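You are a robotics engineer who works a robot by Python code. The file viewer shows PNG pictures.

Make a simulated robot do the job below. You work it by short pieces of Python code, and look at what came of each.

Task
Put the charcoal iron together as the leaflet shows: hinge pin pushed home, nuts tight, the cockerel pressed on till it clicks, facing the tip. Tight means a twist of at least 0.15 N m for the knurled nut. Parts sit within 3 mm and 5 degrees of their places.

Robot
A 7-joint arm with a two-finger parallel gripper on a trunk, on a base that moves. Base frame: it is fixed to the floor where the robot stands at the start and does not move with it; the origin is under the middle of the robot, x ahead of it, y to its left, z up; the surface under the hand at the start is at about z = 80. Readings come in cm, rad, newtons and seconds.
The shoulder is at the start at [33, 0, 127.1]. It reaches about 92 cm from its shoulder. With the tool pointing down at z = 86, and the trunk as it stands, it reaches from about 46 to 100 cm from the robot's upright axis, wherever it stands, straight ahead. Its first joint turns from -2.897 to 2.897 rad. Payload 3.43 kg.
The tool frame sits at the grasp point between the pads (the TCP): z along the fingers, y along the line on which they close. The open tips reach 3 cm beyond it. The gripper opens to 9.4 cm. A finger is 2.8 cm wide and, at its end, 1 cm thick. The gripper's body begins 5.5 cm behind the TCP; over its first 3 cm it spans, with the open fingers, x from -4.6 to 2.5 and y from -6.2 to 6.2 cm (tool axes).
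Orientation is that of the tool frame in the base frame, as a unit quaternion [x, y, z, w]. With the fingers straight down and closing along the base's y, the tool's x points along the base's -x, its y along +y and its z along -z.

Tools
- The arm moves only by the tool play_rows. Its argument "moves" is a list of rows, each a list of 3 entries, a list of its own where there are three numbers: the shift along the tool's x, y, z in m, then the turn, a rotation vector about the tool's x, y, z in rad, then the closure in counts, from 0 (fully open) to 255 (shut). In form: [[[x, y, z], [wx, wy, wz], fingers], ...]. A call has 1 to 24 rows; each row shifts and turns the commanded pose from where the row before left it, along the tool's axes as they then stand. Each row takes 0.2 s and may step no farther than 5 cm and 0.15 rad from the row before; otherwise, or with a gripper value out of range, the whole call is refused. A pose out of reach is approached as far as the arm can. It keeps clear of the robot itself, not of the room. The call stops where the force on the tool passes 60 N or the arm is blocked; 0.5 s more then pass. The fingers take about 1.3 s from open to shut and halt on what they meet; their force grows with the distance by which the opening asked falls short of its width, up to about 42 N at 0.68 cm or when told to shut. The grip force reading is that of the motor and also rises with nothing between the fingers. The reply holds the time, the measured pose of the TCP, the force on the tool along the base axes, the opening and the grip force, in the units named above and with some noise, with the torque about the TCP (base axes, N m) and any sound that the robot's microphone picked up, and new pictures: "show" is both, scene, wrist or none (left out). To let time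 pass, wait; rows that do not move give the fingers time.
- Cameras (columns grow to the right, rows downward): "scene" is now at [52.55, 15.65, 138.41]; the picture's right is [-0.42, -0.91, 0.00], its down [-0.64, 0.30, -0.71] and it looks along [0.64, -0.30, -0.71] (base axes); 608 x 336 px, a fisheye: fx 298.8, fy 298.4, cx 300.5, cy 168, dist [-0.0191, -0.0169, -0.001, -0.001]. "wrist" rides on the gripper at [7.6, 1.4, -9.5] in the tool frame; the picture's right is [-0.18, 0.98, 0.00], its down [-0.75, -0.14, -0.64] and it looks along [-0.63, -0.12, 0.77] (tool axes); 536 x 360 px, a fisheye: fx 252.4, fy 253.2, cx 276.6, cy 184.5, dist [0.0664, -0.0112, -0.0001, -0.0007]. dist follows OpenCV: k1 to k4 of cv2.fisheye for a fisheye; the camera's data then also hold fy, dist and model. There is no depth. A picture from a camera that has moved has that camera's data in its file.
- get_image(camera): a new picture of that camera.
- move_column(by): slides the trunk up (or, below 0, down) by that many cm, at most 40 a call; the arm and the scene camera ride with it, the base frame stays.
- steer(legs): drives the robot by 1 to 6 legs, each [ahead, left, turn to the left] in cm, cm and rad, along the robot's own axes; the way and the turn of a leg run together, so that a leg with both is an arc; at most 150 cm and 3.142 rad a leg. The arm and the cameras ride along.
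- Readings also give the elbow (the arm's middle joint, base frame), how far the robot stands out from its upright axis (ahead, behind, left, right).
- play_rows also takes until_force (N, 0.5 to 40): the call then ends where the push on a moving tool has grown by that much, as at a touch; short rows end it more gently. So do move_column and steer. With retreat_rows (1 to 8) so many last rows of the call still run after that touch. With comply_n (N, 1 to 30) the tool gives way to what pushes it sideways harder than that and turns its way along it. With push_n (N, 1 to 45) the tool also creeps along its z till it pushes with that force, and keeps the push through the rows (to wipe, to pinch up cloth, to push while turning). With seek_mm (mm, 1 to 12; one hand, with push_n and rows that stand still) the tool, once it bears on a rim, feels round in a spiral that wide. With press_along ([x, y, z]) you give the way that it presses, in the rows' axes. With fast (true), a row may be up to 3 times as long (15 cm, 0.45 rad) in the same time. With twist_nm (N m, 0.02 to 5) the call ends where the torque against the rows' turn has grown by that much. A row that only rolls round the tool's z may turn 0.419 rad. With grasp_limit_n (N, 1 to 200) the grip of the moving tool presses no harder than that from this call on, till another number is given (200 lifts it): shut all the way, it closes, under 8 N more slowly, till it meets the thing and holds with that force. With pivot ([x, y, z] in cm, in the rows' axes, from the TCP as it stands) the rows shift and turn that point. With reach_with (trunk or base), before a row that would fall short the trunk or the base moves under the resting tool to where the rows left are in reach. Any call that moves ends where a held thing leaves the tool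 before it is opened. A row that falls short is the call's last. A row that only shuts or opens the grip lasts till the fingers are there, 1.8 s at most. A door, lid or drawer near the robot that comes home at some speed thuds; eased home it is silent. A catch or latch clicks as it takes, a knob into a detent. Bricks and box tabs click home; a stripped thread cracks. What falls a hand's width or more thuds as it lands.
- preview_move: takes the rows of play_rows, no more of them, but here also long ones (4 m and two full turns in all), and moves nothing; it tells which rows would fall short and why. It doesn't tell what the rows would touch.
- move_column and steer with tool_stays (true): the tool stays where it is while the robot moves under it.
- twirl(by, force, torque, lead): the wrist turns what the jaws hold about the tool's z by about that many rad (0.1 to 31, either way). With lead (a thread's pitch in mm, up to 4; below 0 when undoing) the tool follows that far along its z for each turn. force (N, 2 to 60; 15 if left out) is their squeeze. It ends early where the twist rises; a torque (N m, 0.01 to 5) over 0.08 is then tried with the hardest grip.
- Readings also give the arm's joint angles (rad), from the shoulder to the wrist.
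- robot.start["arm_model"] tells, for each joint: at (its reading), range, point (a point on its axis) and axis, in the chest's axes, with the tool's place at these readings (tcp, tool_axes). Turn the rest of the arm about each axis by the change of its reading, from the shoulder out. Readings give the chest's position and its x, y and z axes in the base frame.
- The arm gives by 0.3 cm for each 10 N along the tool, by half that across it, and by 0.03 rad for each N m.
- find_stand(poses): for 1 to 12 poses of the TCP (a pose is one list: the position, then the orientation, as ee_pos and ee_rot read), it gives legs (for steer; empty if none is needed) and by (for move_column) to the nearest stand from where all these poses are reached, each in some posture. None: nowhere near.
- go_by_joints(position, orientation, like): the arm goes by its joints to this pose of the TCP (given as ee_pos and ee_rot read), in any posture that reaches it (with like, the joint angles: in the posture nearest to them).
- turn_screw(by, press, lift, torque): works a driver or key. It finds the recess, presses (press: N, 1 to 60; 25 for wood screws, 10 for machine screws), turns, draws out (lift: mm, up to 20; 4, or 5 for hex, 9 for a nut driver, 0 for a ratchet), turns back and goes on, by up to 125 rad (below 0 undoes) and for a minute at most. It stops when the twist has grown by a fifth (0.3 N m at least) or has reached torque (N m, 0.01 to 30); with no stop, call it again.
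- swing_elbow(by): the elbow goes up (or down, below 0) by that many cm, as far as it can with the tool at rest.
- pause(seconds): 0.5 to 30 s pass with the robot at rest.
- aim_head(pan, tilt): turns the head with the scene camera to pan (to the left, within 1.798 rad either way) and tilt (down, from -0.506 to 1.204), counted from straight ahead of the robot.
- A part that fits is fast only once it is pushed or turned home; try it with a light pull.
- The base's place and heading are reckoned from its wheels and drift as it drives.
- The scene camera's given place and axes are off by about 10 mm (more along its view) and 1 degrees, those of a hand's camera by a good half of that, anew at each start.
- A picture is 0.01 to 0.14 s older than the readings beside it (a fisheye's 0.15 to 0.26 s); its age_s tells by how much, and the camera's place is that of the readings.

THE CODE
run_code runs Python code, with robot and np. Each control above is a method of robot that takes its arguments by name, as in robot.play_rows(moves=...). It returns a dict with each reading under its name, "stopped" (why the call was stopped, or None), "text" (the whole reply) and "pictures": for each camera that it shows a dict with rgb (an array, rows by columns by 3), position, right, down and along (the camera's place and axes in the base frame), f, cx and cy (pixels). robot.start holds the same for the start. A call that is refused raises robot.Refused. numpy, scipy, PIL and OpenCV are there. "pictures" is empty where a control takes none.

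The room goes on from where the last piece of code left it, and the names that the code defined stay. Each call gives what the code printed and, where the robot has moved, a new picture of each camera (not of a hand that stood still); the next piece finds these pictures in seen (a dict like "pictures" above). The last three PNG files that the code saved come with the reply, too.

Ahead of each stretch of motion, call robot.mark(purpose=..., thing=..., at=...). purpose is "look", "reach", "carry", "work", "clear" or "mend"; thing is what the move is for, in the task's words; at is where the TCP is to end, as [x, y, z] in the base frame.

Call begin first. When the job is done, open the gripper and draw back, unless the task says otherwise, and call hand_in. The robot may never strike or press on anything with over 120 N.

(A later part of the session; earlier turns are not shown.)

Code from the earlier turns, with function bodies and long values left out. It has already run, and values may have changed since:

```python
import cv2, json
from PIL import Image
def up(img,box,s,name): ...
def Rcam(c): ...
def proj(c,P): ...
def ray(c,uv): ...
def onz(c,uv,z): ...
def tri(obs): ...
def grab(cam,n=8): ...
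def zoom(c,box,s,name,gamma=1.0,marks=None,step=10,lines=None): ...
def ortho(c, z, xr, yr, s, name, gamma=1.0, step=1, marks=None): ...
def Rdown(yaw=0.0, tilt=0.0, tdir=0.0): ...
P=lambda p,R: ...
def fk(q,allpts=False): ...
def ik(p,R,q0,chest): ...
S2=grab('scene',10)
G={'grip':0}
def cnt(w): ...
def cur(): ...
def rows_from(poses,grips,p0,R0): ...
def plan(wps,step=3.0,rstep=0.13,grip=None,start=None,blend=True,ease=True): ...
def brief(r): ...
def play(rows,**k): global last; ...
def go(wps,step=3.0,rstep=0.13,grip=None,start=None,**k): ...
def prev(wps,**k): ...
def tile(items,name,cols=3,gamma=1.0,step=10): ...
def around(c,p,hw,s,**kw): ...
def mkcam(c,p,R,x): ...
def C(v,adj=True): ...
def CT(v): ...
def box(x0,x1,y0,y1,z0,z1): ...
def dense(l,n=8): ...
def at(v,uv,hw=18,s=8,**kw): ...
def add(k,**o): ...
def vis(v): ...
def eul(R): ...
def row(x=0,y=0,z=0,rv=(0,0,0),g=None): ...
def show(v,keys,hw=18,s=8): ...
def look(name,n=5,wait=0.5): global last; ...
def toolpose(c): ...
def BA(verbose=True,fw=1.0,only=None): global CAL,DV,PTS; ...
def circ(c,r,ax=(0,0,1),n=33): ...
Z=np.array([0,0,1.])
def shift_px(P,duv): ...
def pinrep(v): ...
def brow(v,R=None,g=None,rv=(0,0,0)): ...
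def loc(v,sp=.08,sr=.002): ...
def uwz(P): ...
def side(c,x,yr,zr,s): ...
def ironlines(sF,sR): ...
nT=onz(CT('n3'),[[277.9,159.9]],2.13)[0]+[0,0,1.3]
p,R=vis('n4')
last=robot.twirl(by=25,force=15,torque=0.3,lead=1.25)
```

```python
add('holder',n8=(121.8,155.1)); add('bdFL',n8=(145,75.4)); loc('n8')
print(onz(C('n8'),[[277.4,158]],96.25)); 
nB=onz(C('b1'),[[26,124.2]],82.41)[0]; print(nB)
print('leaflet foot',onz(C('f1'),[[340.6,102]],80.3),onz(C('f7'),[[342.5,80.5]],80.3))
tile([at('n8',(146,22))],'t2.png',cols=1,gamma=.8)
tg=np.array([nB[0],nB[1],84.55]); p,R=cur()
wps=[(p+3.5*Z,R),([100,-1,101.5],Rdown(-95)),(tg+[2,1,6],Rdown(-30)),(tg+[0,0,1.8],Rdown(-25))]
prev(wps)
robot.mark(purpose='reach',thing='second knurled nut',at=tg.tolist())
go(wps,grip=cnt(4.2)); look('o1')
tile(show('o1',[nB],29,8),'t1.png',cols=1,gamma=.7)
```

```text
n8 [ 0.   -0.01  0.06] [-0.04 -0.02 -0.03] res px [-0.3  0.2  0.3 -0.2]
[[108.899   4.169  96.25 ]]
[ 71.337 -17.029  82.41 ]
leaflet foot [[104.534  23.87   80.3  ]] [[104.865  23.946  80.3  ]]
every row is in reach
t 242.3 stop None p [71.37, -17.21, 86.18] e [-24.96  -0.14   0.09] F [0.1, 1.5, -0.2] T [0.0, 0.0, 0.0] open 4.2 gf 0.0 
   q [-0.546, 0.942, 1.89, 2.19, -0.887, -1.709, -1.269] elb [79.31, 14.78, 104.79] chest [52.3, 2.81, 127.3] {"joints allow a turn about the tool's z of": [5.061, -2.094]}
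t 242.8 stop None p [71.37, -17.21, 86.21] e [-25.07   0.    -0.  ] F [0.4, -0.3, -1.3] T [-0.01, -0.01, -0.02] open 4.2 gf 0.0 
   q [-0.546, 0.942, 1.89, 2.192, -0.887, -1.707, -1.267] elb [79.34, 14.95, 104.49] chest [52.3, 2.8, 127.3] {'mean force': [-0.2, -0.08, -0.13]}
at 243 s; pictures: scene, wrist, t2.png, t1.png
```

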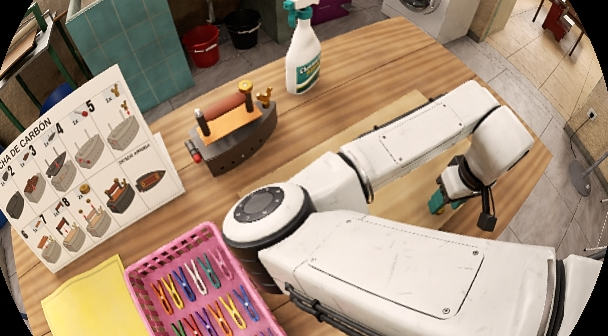

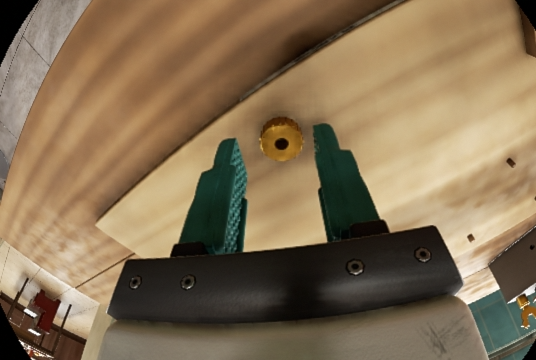

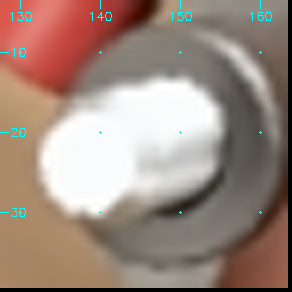

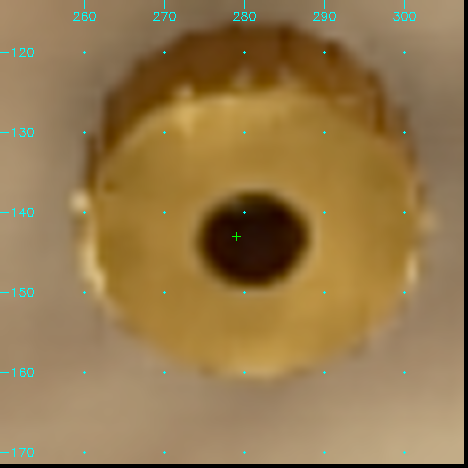

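```python
nB=onz(C('o1'),[[281,143.3]],82.38)[0]; p,R=vis('o1'); tg=nB-.45*Z-R.apply([0,0,2.55]); print(nB,tg)
sR2=onz(C('n8'),[[138.5,23.6]],96.25)[0]; print(sR2)
play([brow((tg-p)*w,R) for w in (.4,.4,.2)],until_force=4); 
play([row(g=255)],grasp_limit_n=200); look('o2',wait=0)
assert 2.3<last['opening']<2.8
Rn=Rdown(60); tg2=sR2+[0,0,3.4+3.1]
robot.mark(purpose='carry',thing='second knurled nut',at=(sR2+[0,0,2.7]).tolist())
p,R=cur()
go([(p+[.5,0,4],R),([103,11.5,102.8],Rdown(55)),(tg2+[-1,-.4,.7],Rn),(tg2,None)]); look('o3')
tile([at('o2',(278,155)),at('o3',(278,155))]+show('o3',['holder','bdFL',sR2]),'t1.png',cols=5,gamma=.7)
```

```text
[ 71.434 -16.951  82.38 ] [ 71.432 -16.951  84.48 ]
[108.789  14.24   96.25 ]
t 244.1 stop None p [71.48, -17.02, 84.47] e [-25.07   0.    -0.  ] F [-0.7, 0.1, -0.5] T [0.01, -0.01, -0.02] open 4.2 gf 0.1 
   q [-0.567, 0.934, 1.93, 2.162, -0.857, -1.669, -1.244] elb [78.44, 15.38, 104.11] chest [52.3, 2.8, 127.3] {"joints allow a turn about the tool's z of": [5.061, -2.094]}
t 245.3 stop None p [71.52, -17.01, 84.47] e [-25.07   0.    -0.  ] F [-0.5, -0.5, -0.3] T [0.02, -0.02, -0.01] open 2.41 gf 41.8 
   q [-0.569, 0.935, 1.93, 2.162, -0.859, -1.669, -1.244] elb [78.44, 15.38, 104.11] chest [52.3, 2.8, 127.3] {'mean force': [0.06, 0.25, 0.07], "joints allow a turn about the tool's z of": [5.061, -2.094]}
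t 249.8 stop None p [108.52, 14.55, 102.83] e [60.16  0.27  0.24] F [-0.5, 0.1, 0.2] T [0.03, -0.03, -0.02] open 2.41 gf 41.7 
   q [-0.862, 1.34, 1.333, 1.246, -1.272, -1.719, -1.388] elb [78.61, 28.15, 119.78] chest [52.31, 2.81, 127.32] {"joints allow a turn about the tool's z of": [4.363, -1.745]}
t 250.3 stop None p [108.49, 14.55, 102.81] e [60.1   0.21  0.14] F [-0.8, -0.6, 0.2] T [-0.01, 0.0, -0.01] open 2.41 gf 41.8 
   q [-0.862, 1.34, 1.333, 1.248, -1.272, -1.719, -1.388] elb [78.61, 28.15, 119.78] chest [52.31, 2.81, 127.32] {'mean force': [0.14, 0.22, -0.44]}
at 250 s; pictures: scene, wrist, t1.png
```

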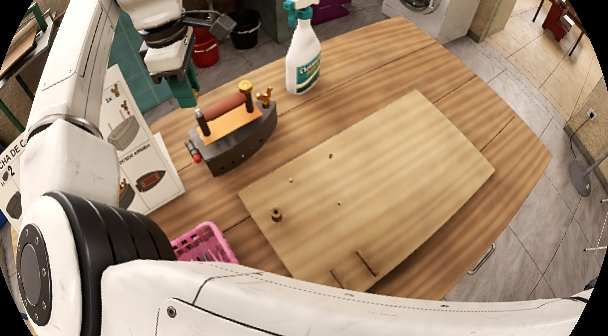

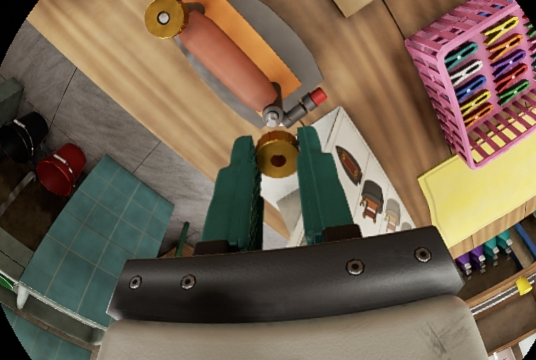

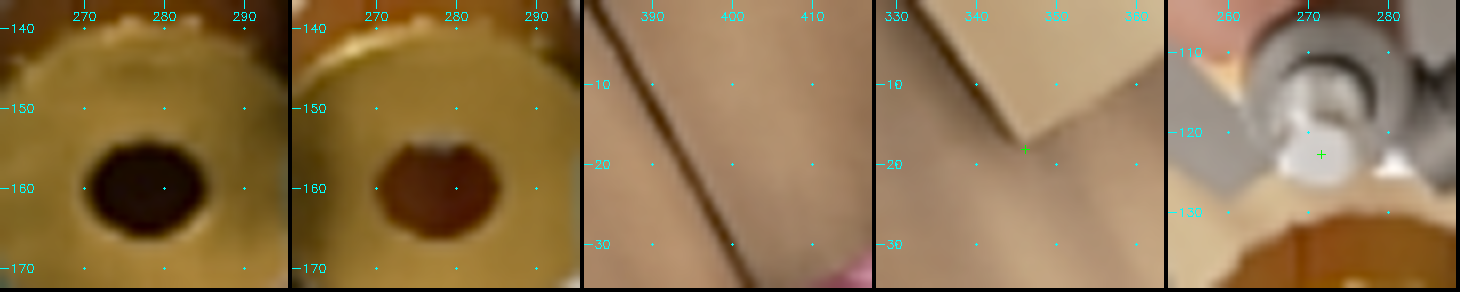

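```python
PTS['sR3']=sR2; add('sR3',o3=(271.3,122.7)); add('bdFL',o3=(346,17.8)); loc('o3')
sR3=onz(C('o3'),[[271.3,122.7]],96.25)[0]; nT=onz(CT('o3'),[[277.7,160.1]],2.08)[0]+[0,0,1.3]; print(sR3,nT)
p,R=vis('o3'); tg=sR3+.35*Z-R.apply(nT)
play([brow((tg-p)*w,R) for w in (.25,.35,.25,.15)],until_force=4); look('o4')
a=onz(C('o3'),[[163,17]],96.25)[0]; b=onz(C('o3'),[[303,84]],88.8)[0]
tile(show('o3',['bdFL',a,b])+[(C('o3'),(250,100,298,148),6,dict(lines=[circ(sR3*[1,1,0]+[0,0,95.1],.8)]))]+show('o4',['bdFL',a,b])+[(C('o4'),(254,110,302,158),6,dict(lines=[circ(sR3*[1,1,0]+[0,0,95.1],.8)]))],'t1.png',cols=4,gamma=.7)
```

```text
o3 [ 0.03 -0.02 -0.02] [-0.01  0.03 -0.02] res px [-0.   0.1  0.  -0.1]
[108.793  14.242  96.25 ] [-0.042 -0.008  3.38 ]
t 251.9 stop None p [108.77, 14.44, 99.86] e [60.1   0.21  0.14] F [-0.1, -0.7, -0.1] T [-0.01, -0.03, 0.03] open 2.41 gf 42.3 
   q [-0.855, 1.297, 1.349, 1.225, -1.236, -1.682, -1.374] elb [78.76, 27.58, 118.1] chest [52.31, 2.82, 127.32] {"joints allow a turn about the tool's z of": [4.363, -1.745]}
t 252.4 stop None p [108.77, 14.41, 99.89] e [60.1   0.21  0.14] F [-0.5, -0.4, -1.3] T [0.02, 0.0, 0.01] open 2.41 gf 42.3 
   q [-0.855, 1.297, 1.349, 1.227, -1.236, -1.682, -1.375] elb [78.76, 27.58, 118.1] chest [52.31, 2.81, 127.32] {'mean force': [0.29, 0.21, -0.3]}
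at 252 s; pictures: scene, wrist, t1.png
```

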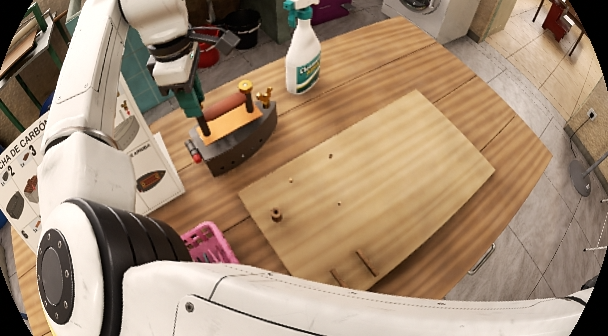

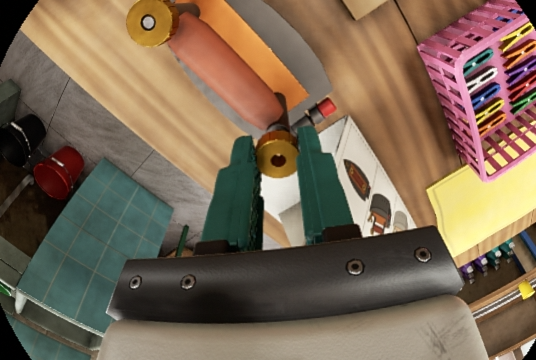

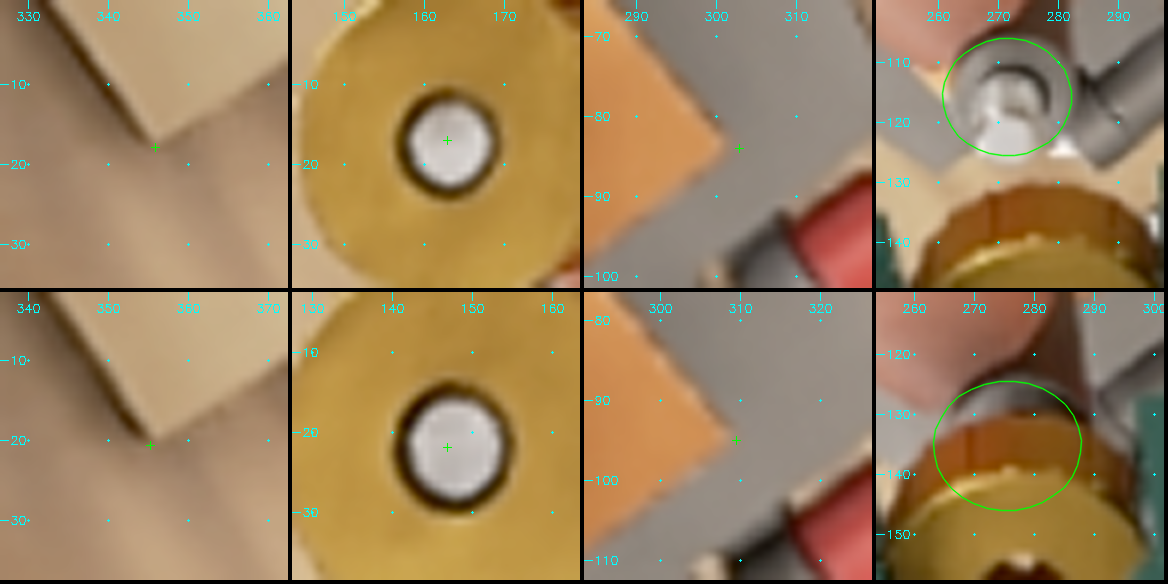

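```python
PTS['fa']=onz(C('o3'),[[163.1,17.5]],96.25)[0]; PTS['fb']=onz(C('o3'),[[301.6,83.8]],88.8)[0]; print(PTS['fa'])
add('bdFL',o4=(355.5,20.3)); add('fa',o4=(147.7,22.1)); add('fb',o4=(309.4,94.7)); loc('o4')
p,R=vis('o4'); off=sR3-(p+R.apply(nT)); print(off)
r=play([brow(off*[1,1,0]-.05*Z,R)]+[brow(-.15*Z,R)]*6+[brow(-.1*Z,R)]*3,until_force=4); look('o5')
tile(show('o5',['bdFL','fa','fb'])+[(CT('o5'),(254,127,302,175),6,dict(lines=[circ(nT,1.3),circ(nT-[0,0,1.3],1.3),circ(nT-[0,0,1.3],.4)]))],'t1.png',cols=4,gamma=.7)
```

```text
[108.939   4.259  96.25 ]
o4 [ 0.03  0.02 -0.08] [ 0.07 -0.03 -0.04] res px [ 0.4  0.1  0.1 -0.  -0.5 -0.1]
[-0.021 -0.069 -0.279]
t 254.9 stop stopped in row 10: the force on the tool changed by as much as was asked; the commanded pose now lies on the row's line, as far along as the tool got p [108.6, 14.33, 98.75] e [60.1   0.11  0.2 ] F [-0.7, 1.2, -1.6] T [0.04, -0.01, -0.03] open 2.38 gf 42.2 
   q [-0.853, 1.281, 1.354, 1.222, -1.22, -1.67, -1.37] elb [78.38, 27.14, 117.37] chest [52.31, 2.81, 127.32] {"joints allow a turn about the tool's z of": [4.363, -1.745], 'stopped in row 10': "the force on the tool changed by as much as was asked; the commanded pose now lies on the row's line, as far along as the tool got"}
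t 255.4 stop None p [108.58, 14.33, 98.75] e [60.1   0.11  0.2 ] F [0.8, 2.3, -1.4] T [0.02, -0.01, -0.02] open 2.38 gf 42.3 
   q [-0.853, 1.279, 1.354, 1.223, -1.22, -1.67, -1.372] elb [78.38, 27.14, 117.37] chest [52.32, 2.82, 127.32] {'mean force': [-0.05, 1.23, -1.62]}
at 255 s; pictures: scene, wrist, t1.png
```

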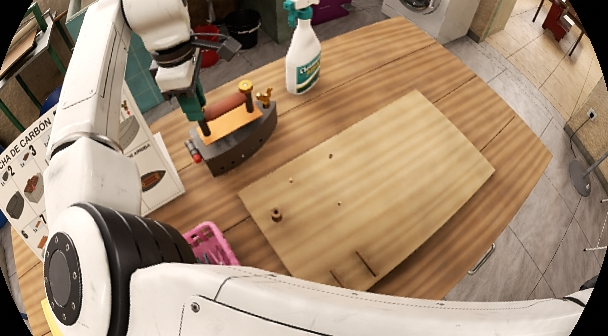

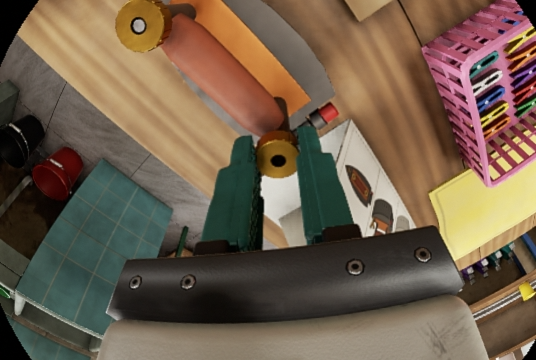

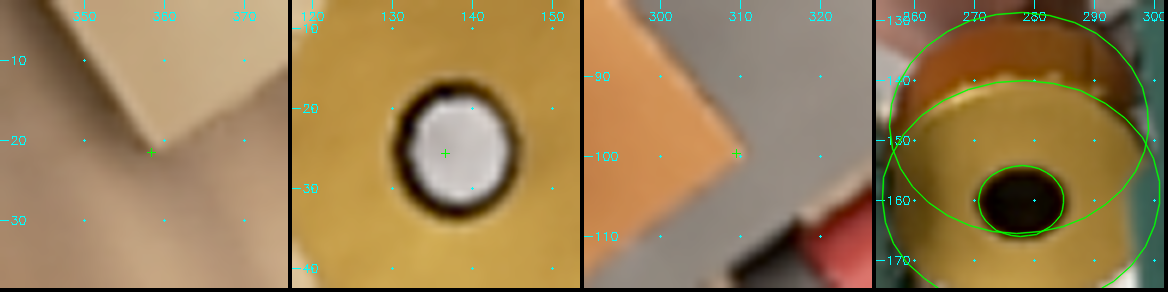

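```python
c=C('g1'); d=ray(c,[[299,149],[289,168],[279,187]]); E=c['position']+d*((23.9-c['position'][1])/d[:,1])[:,None]; print(E)
Le=[dense([[104.7,23.9,80.3],[119.4,23.9,108.2]],30)]
tile([(C('g1'),(230,130,330,250),6,dict(lines=Le)),(C('o3'),(260,95,380,250),5,dict(lines=Le))],'t1.png',cols=2)
S4=grab('scene',4); p,R=vis('o5')
zoom(S4,(100,0,270,150),7,'s.png',marks=[p+R.apply(v) for v in ([0,0,3],[7.9,1.2,-9.6],[11,0,-9.6])],lines=[circ(p+9.6*Z,11)])
```

```text
[[105.038  23.9    80.522]
 [106.265  23.9    83.238]
 [107.321  23.9    85.577]]
at 255 s; pictures: t1.png, s.png
```

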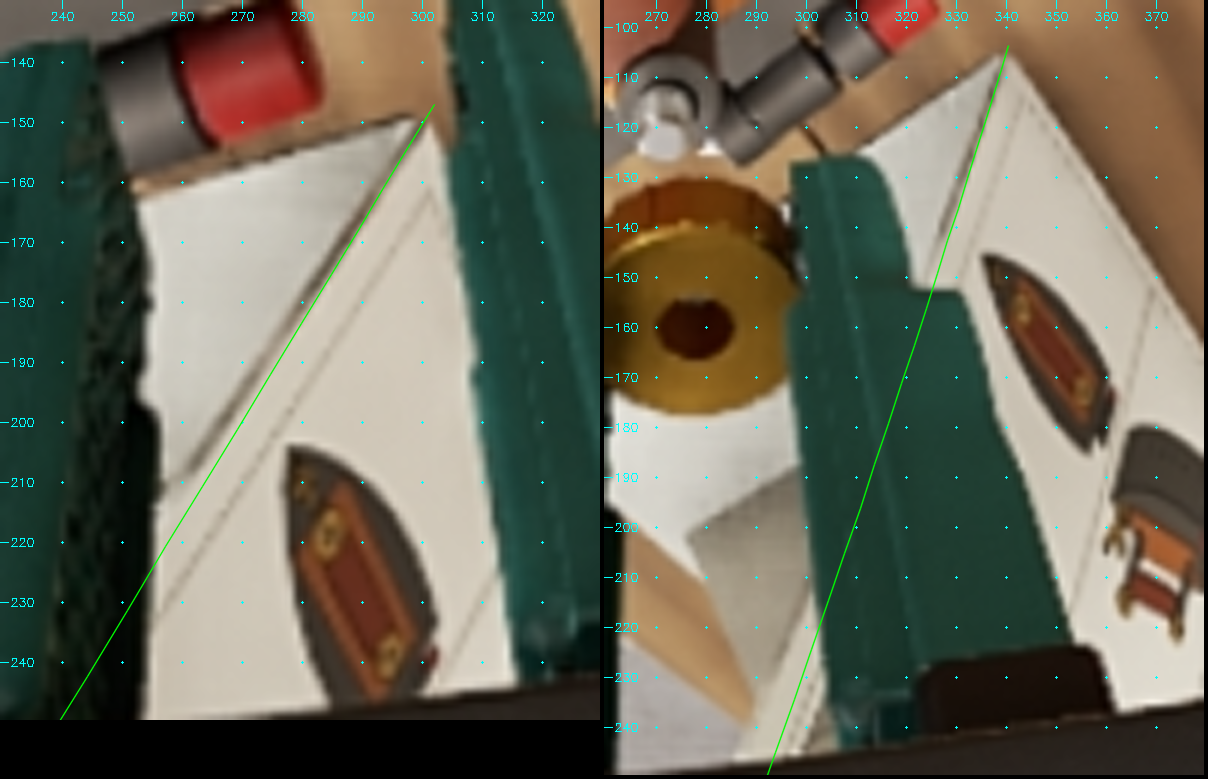

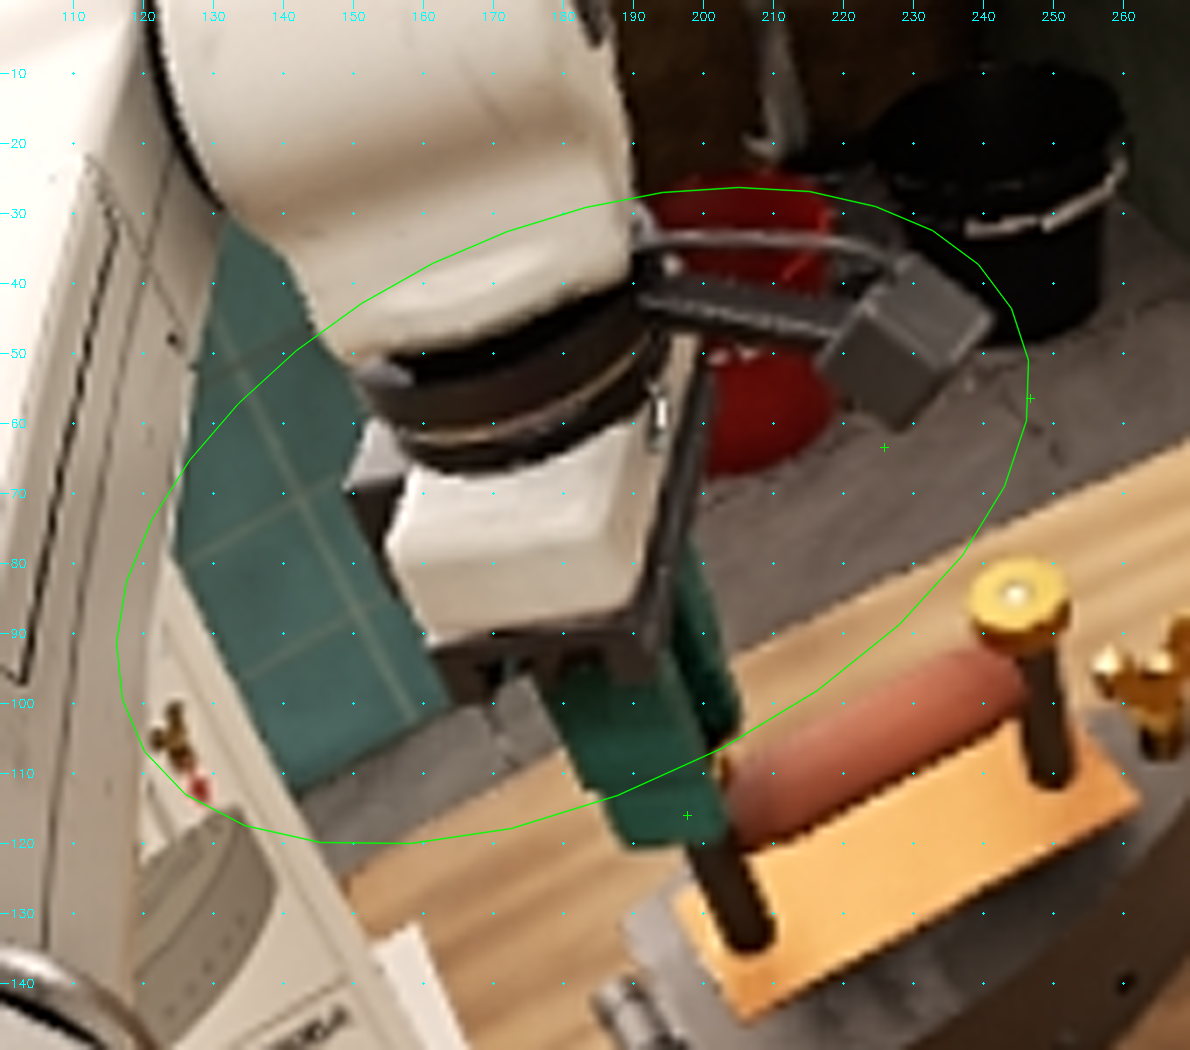

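```python
robot.mark(purpose='work',thing='second knurled nut',at=[108.7,14.3,98.5])
last=robot.twirl(by=31,force=15,torque=0.3,lead=1.25); print(last['text']); G['grip']=cnt(last['opening']); look('o6')
tile([(CT('o6'),(249,122,307,180),8),(CT('n8'),(249,122,307,180),8)],'t1.png',cols=2,gamma=.7)
```

```text
time_s: 313.6
ee_pos: [108.75, 14.25, 98.1]
ee_rot: [0.997, 0.079, 0.006, -0.001]
ft_force: [0.7, 0.0, 0.0]
mean force: [-0.65, 0.79, 0.85]
torque: [0.0, 0.01, 0.01]
opening: 3.78
grasp_force: 0.1
joint angles: [-0.817, 1.098, 1.073, 1.262, -0.941, -1.827, 2.747]
elbow: [78.11, 24.95, 111.96]
trunk travel left (down, up): [-46.9, 14.1]
robot x, y, heading: [18.87, 3.31, -0.003]
stands out: [99.8, 45.0, 31.3, 31.2]
chest position: [52.31, 2.81, 127.39]
chest axes: [[1.0, -0.0026, -0.0002], [0.0026, 1.0, -0.0001], [0.0002, 0.0001, 1.0]]
head pan, tilt: [-0.6, 1.051]
fingers rolled: 26.005
strokes: 9
t 314.1 stop None p [108.74, 14.26, 98.1] e [-170.82   -0.91    0.07] F [0.3, 0.4, -0.3] T [-0.01, 0.01, 0.0] open 3.78 gf 0.1 
   q [-0.817, 1.096, 1.073, 1.262, -0.941, -1.827, 2.745] elb [77.57, 24.96, 112.25] chest [52.31, 2.81, 127.39] {'mean force': [0.1, -0.35, -0.05]}
at 314 s; pictures: scene, wrist, t1.png
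```

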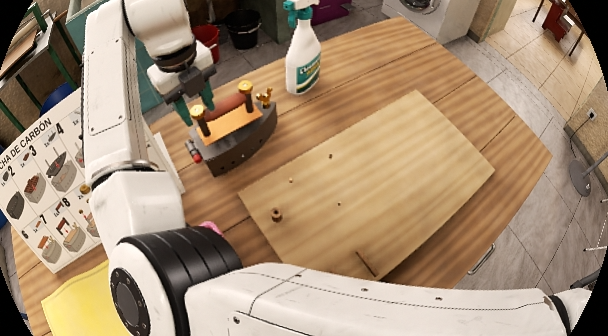

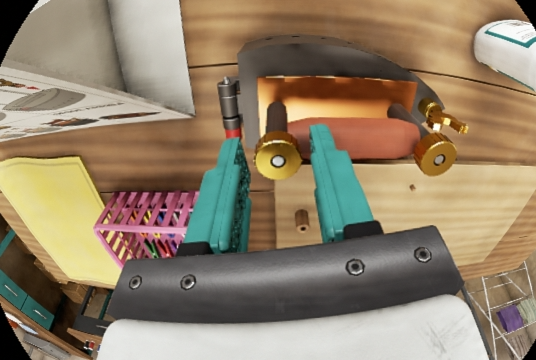

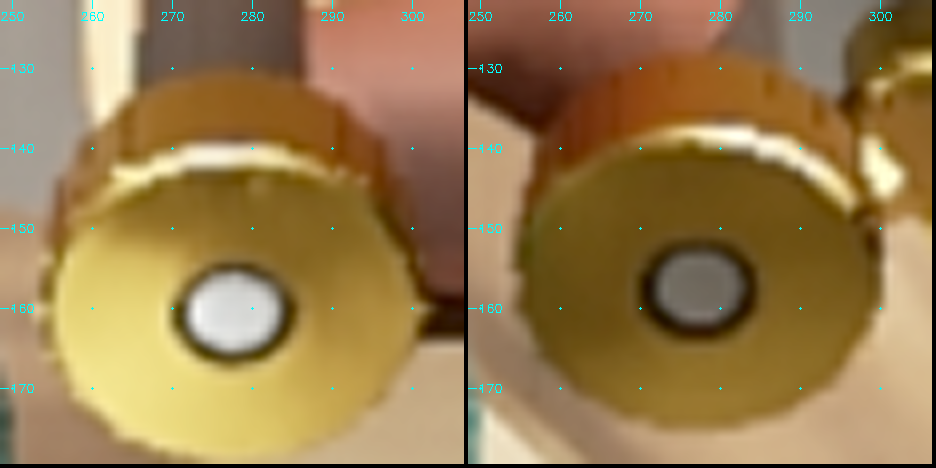

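```python
play([brow(.3*Z)])
last=robot.twirl(by=6.28,force=15,torque=0.3,lead=1.25); print(last['text']); G['grip']=cnt(last['opening']); look('o7')
tile([(CT('o7'),(249,122,307,180),8),(CT('n8'),(249,122,307,180),8)],'t1.png',cols=2,gamma=.7)
```

```text
t 314.8 stop None p [108.69, 14.2, 98.54] e [-170.82   -0.91    0.07] F [0.9, 0.6, 0.5] T [0.03, 0.0, 0.0] open 3.78 gf 0.1 
   q [-0.824, 1.117, 1.101, 1.264, -0.97, -1.817, 2.731] elb [77.78, 25.41, 112.5] chest [52.13, 2.79, 127.49] {"joints allow a turn about the tool's z of": [0.349, -5.76]}
time_s: 342.1
ee_pos: [108.8, 14.24, 98.4]
ee_rot: [0.069, 0.998, 0.0, -0.003]
ft_force: [0.6, -0.4, 0.0]
mean force: [-0.21, -0.32, 0.62]
torque: [0.0, -0.01, 0.01]
opening: 3.9
grasp_force: 0.0
joint angles: [-0.682, 0.932, 0.695, 1.293, -0.606, -2.019, 0.068]
elbow: [77.98, 20.45, 107.71]
trunk travel left (down, up): [-46.9, 14.1]
robot x, y, heading: [18.87, 3.31, -0.001]
stands out: [94.4, 45.0, 31.3, 31.2]
chest position: [52.13, 2.79, 127.48]
chest axes: [[1.0, -0.0025, -0.0002], [0.0025, 1.0, -0.0001], [0.0002, 0.0001, 1.0]]
head pan, tilt: [-0.6, 1.051]
fingers rolled: 3.403
strokes: 5
stopped: the twist at the wrist rose to the torque asked for
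t 342.6 stop None p [108.8, 14.22, 98.41] e [-7.91  0.34  0.02] F [1.1, -0.4, -0.2] T [-0.04, 0.0, 0.0] open 3.9 gf 0.1 
   q [-0.682, 0.932, 0.695, 1.293, -0.606, -2.019, 0.068] elb [77.98, 20.45, 107.71] chest [52.13, 2.79, 127.48] {'mean force': [-0.16, -0.13, 0.0]}
at 343 s; pictures: scene, wrist, t1.png
```

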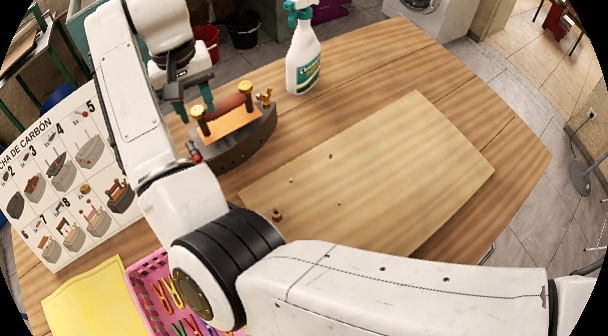

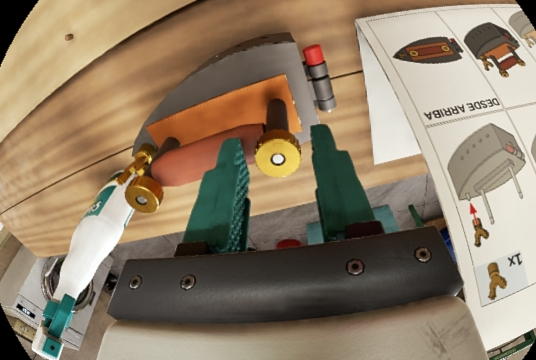

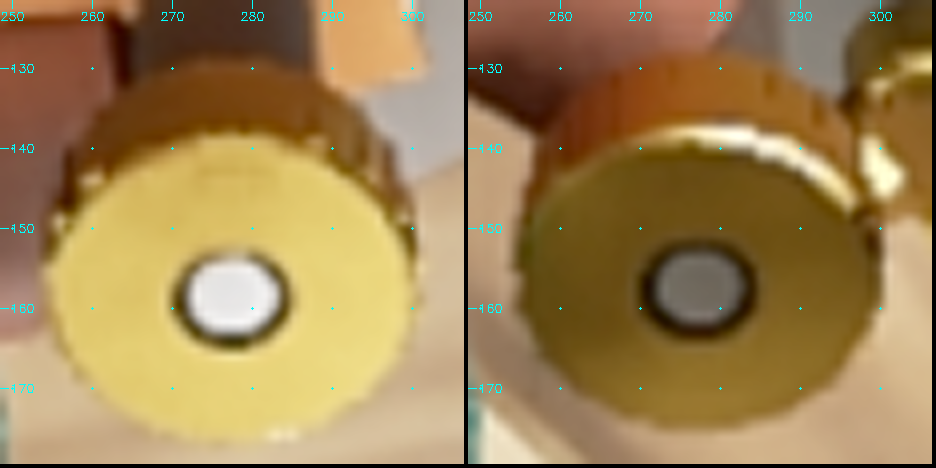

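```python
tile([(C('o7'),(285,35,355,120),8),(C('o6'),(200,65,270,150),8)],'t1.png',cols=2,gamma=.7)
tile([(C('o7'),(105,135,185,220),8),(C('o6'),(400,92,480,180),8)],'t2.png',cols=2,gamma=.7)
zoom(C('o7'),(385,5,536,310),4,'leaf.png',step=1000)
```

```text
at 343 s; pictures: t1.png, t2.png, leaf.png
```

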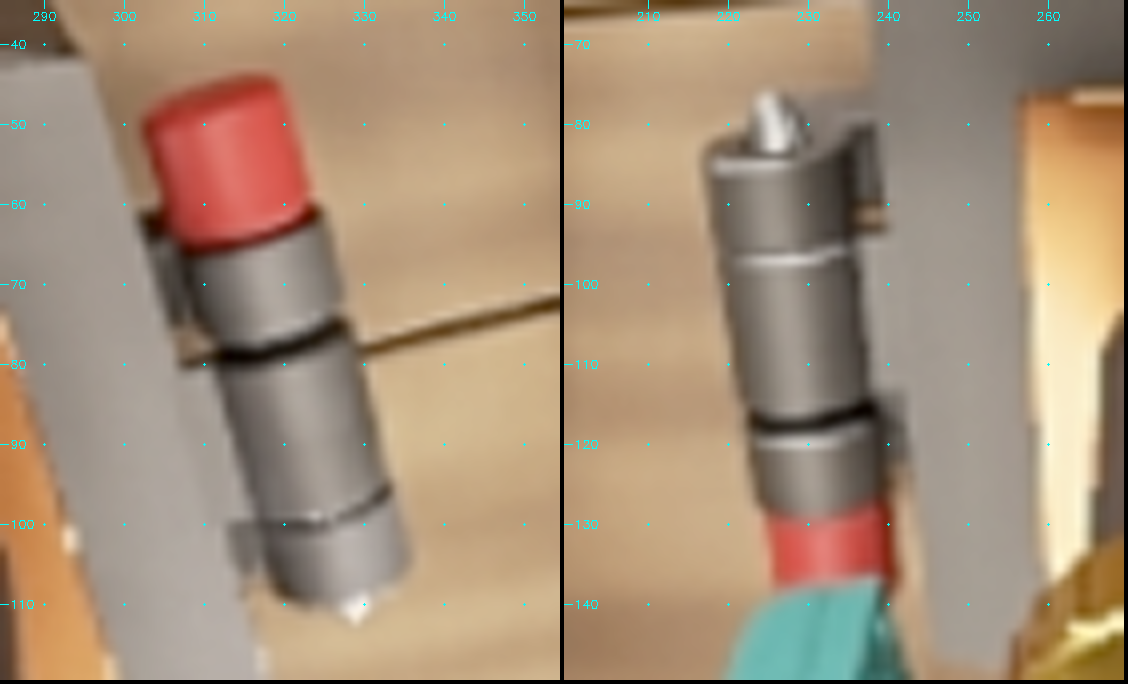

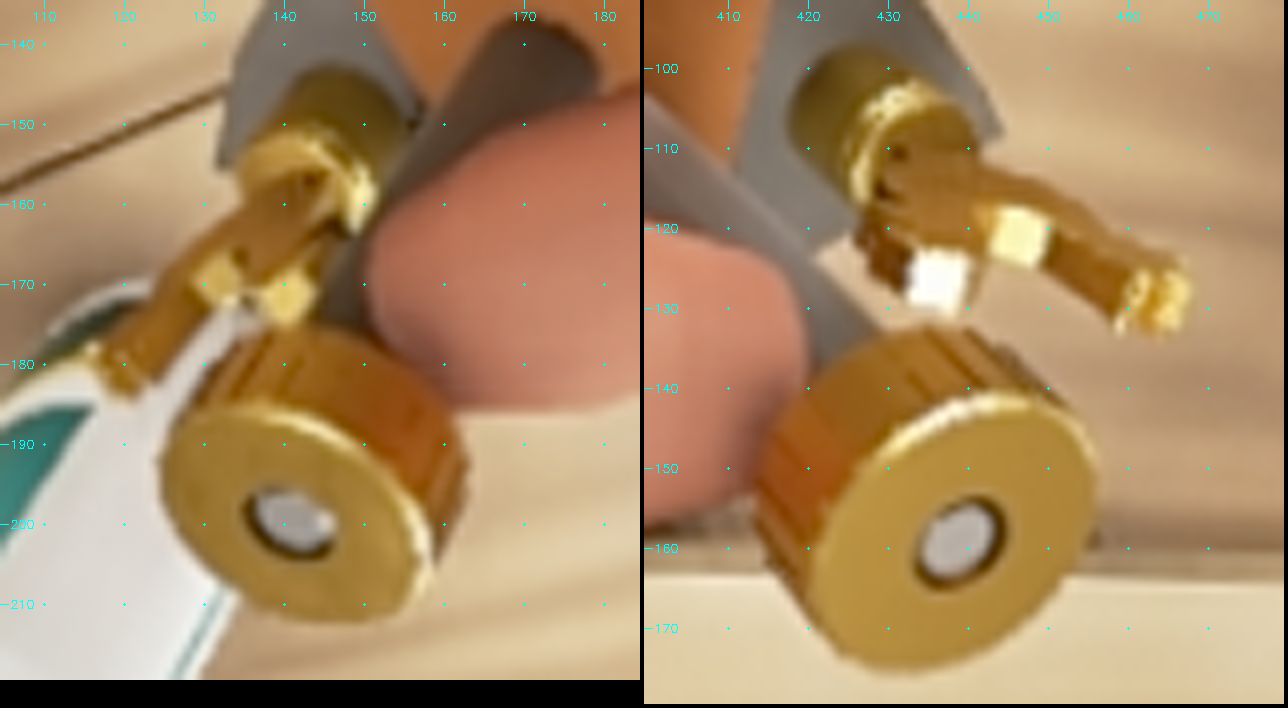

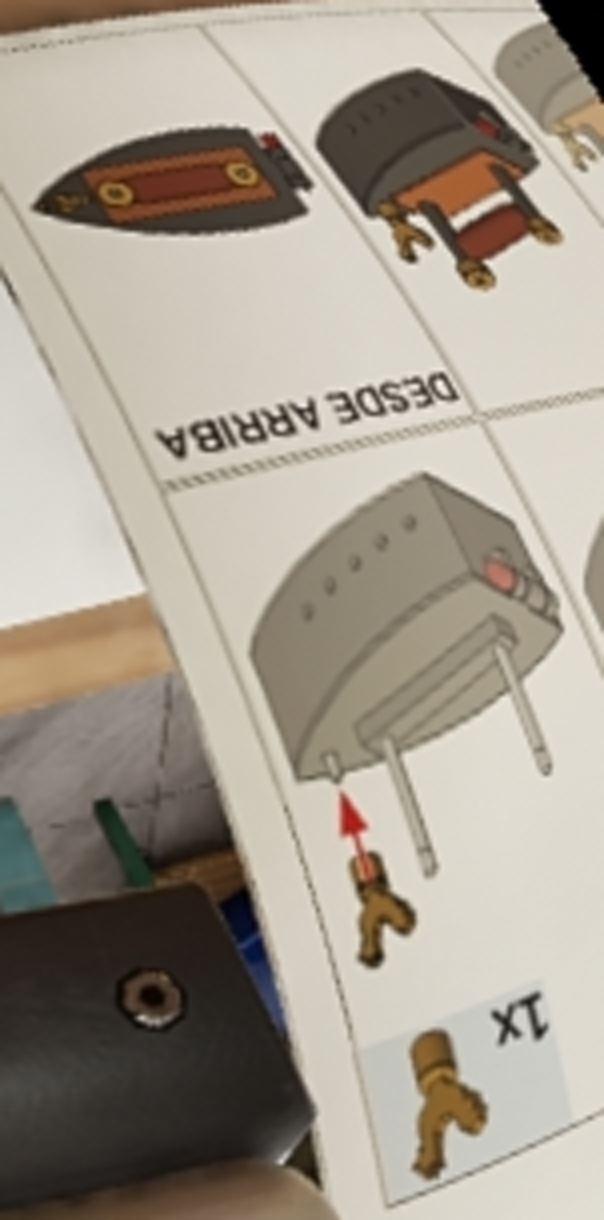

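```python
p,R=cur()
robot.mark(purpose='clear',thing='charcoal iron',at=[93,2,106])
rows=plan([(p+[-.2,0,4],R),([101,9,105.5],None),([93,2,106],None)],step=2.5)
for r_ in rows[2:]: r_[2]=0
play(rows); look('z1')
S5=grab('scene',6)
Image.fromarray(np.vstack([cv2.resize(s['rgb'],None,fx=2,fy=2,interpolation=cv2.INTER_CUBIC) for s in (S2,S5)])).save('s.png')
zoom(C('z1'),(200,100,420,250),6,'c1.png',gamma=.8,step=1000)
```

```text
t 345.3 stop None p [93.01, 2.13, 106.07] e [-7.91  0.09  0.35] F [-0.9, -0.4, -0.2] T [-0.03, -0.01, -0.01] open 9.4 gf 0.0 
   q [-0.927, 1.264, 1.34, 1.934, -1.351, -1.892, -0.801] elb [76.5, 29.0, 117.15] chest [52.13, 2.8, 127.49] {"joints allow a turn about the tool's z of": [3.84, -2.094]}
t 345.8 stop None p [93.03, 2.15, 106.05] e [-7.91  0.1   0.24] F [0.7, 0.7, 0.0] T [-0.02, -0.02, 0.0] open 9.4 gf 0.0 
   q [-0.927, 1.264, 1.34, 1.934, -1.351, -1.892, -0.799] elb [76.95, 29.13, 117.36] chest [52.13, 2.79, 127.49] {'mean force': [0.06, -0.15, 0.04]}
at 346 s; pictures: scene, wrist, s.png, c1.png
```

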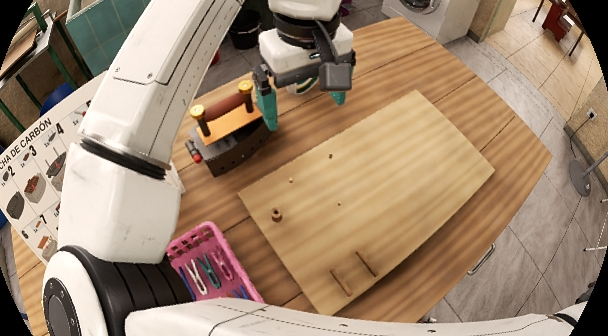

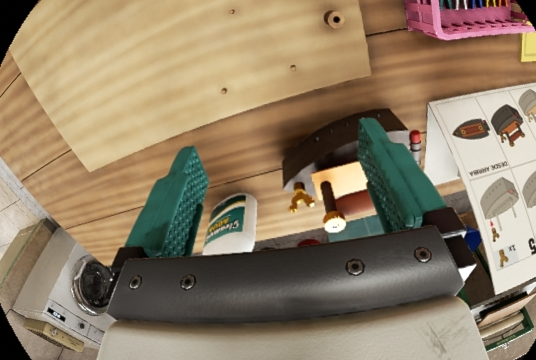

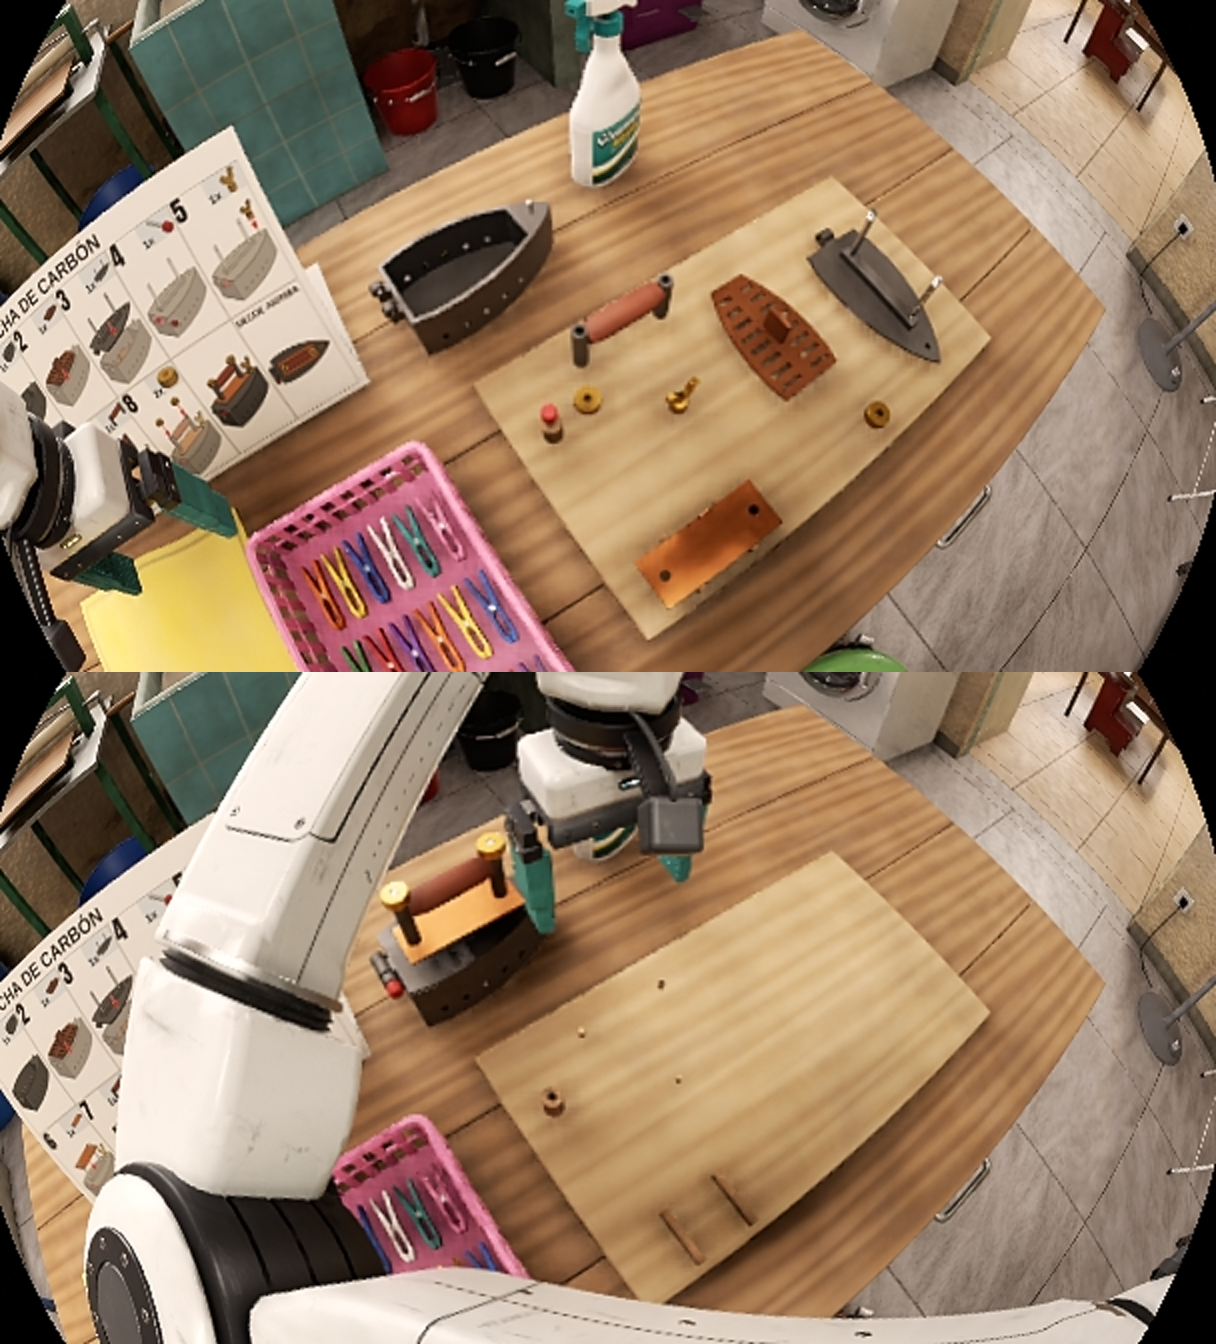

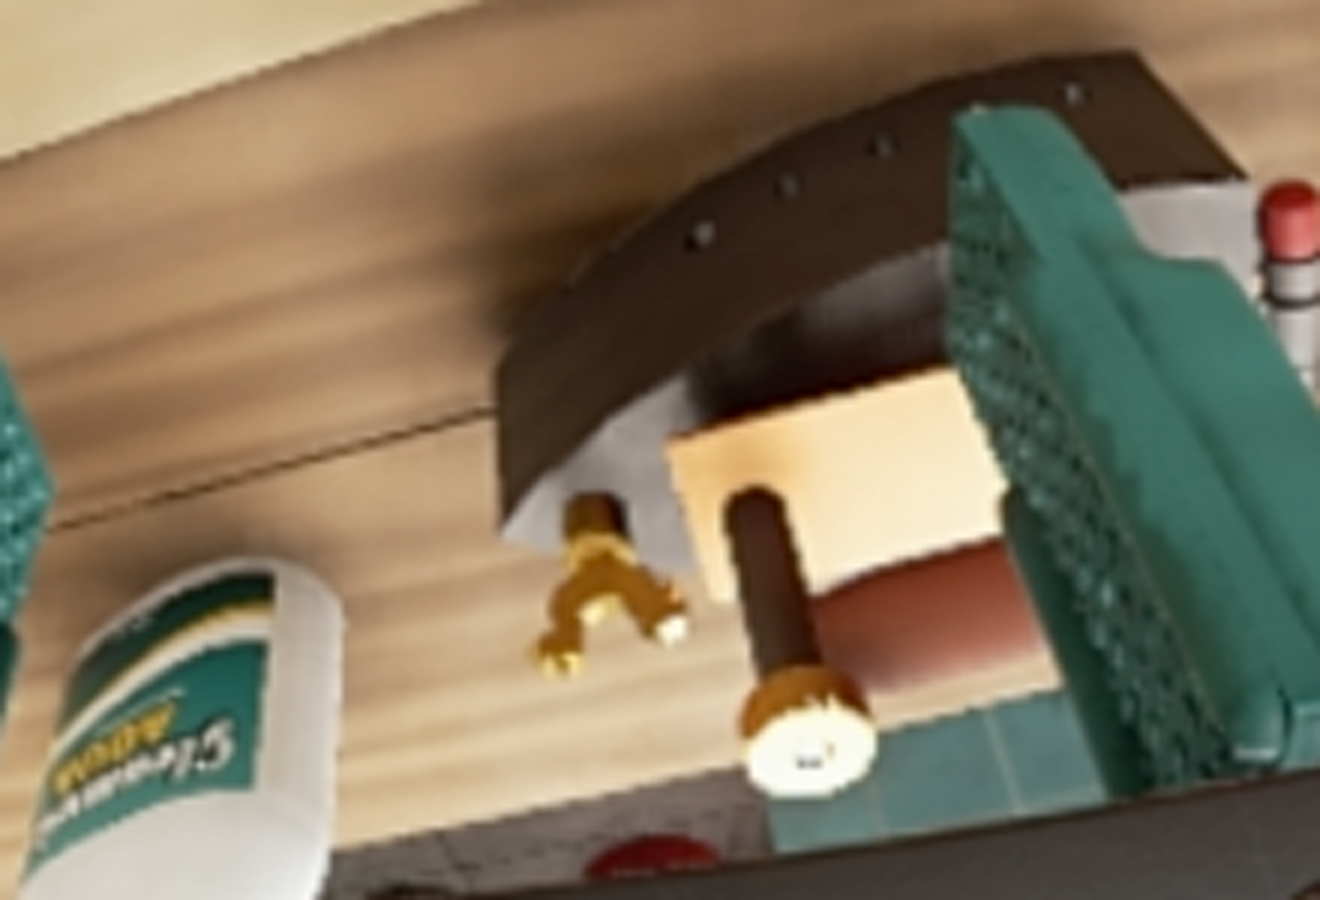

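Request:
hand_in()

```text
Handed in.
```

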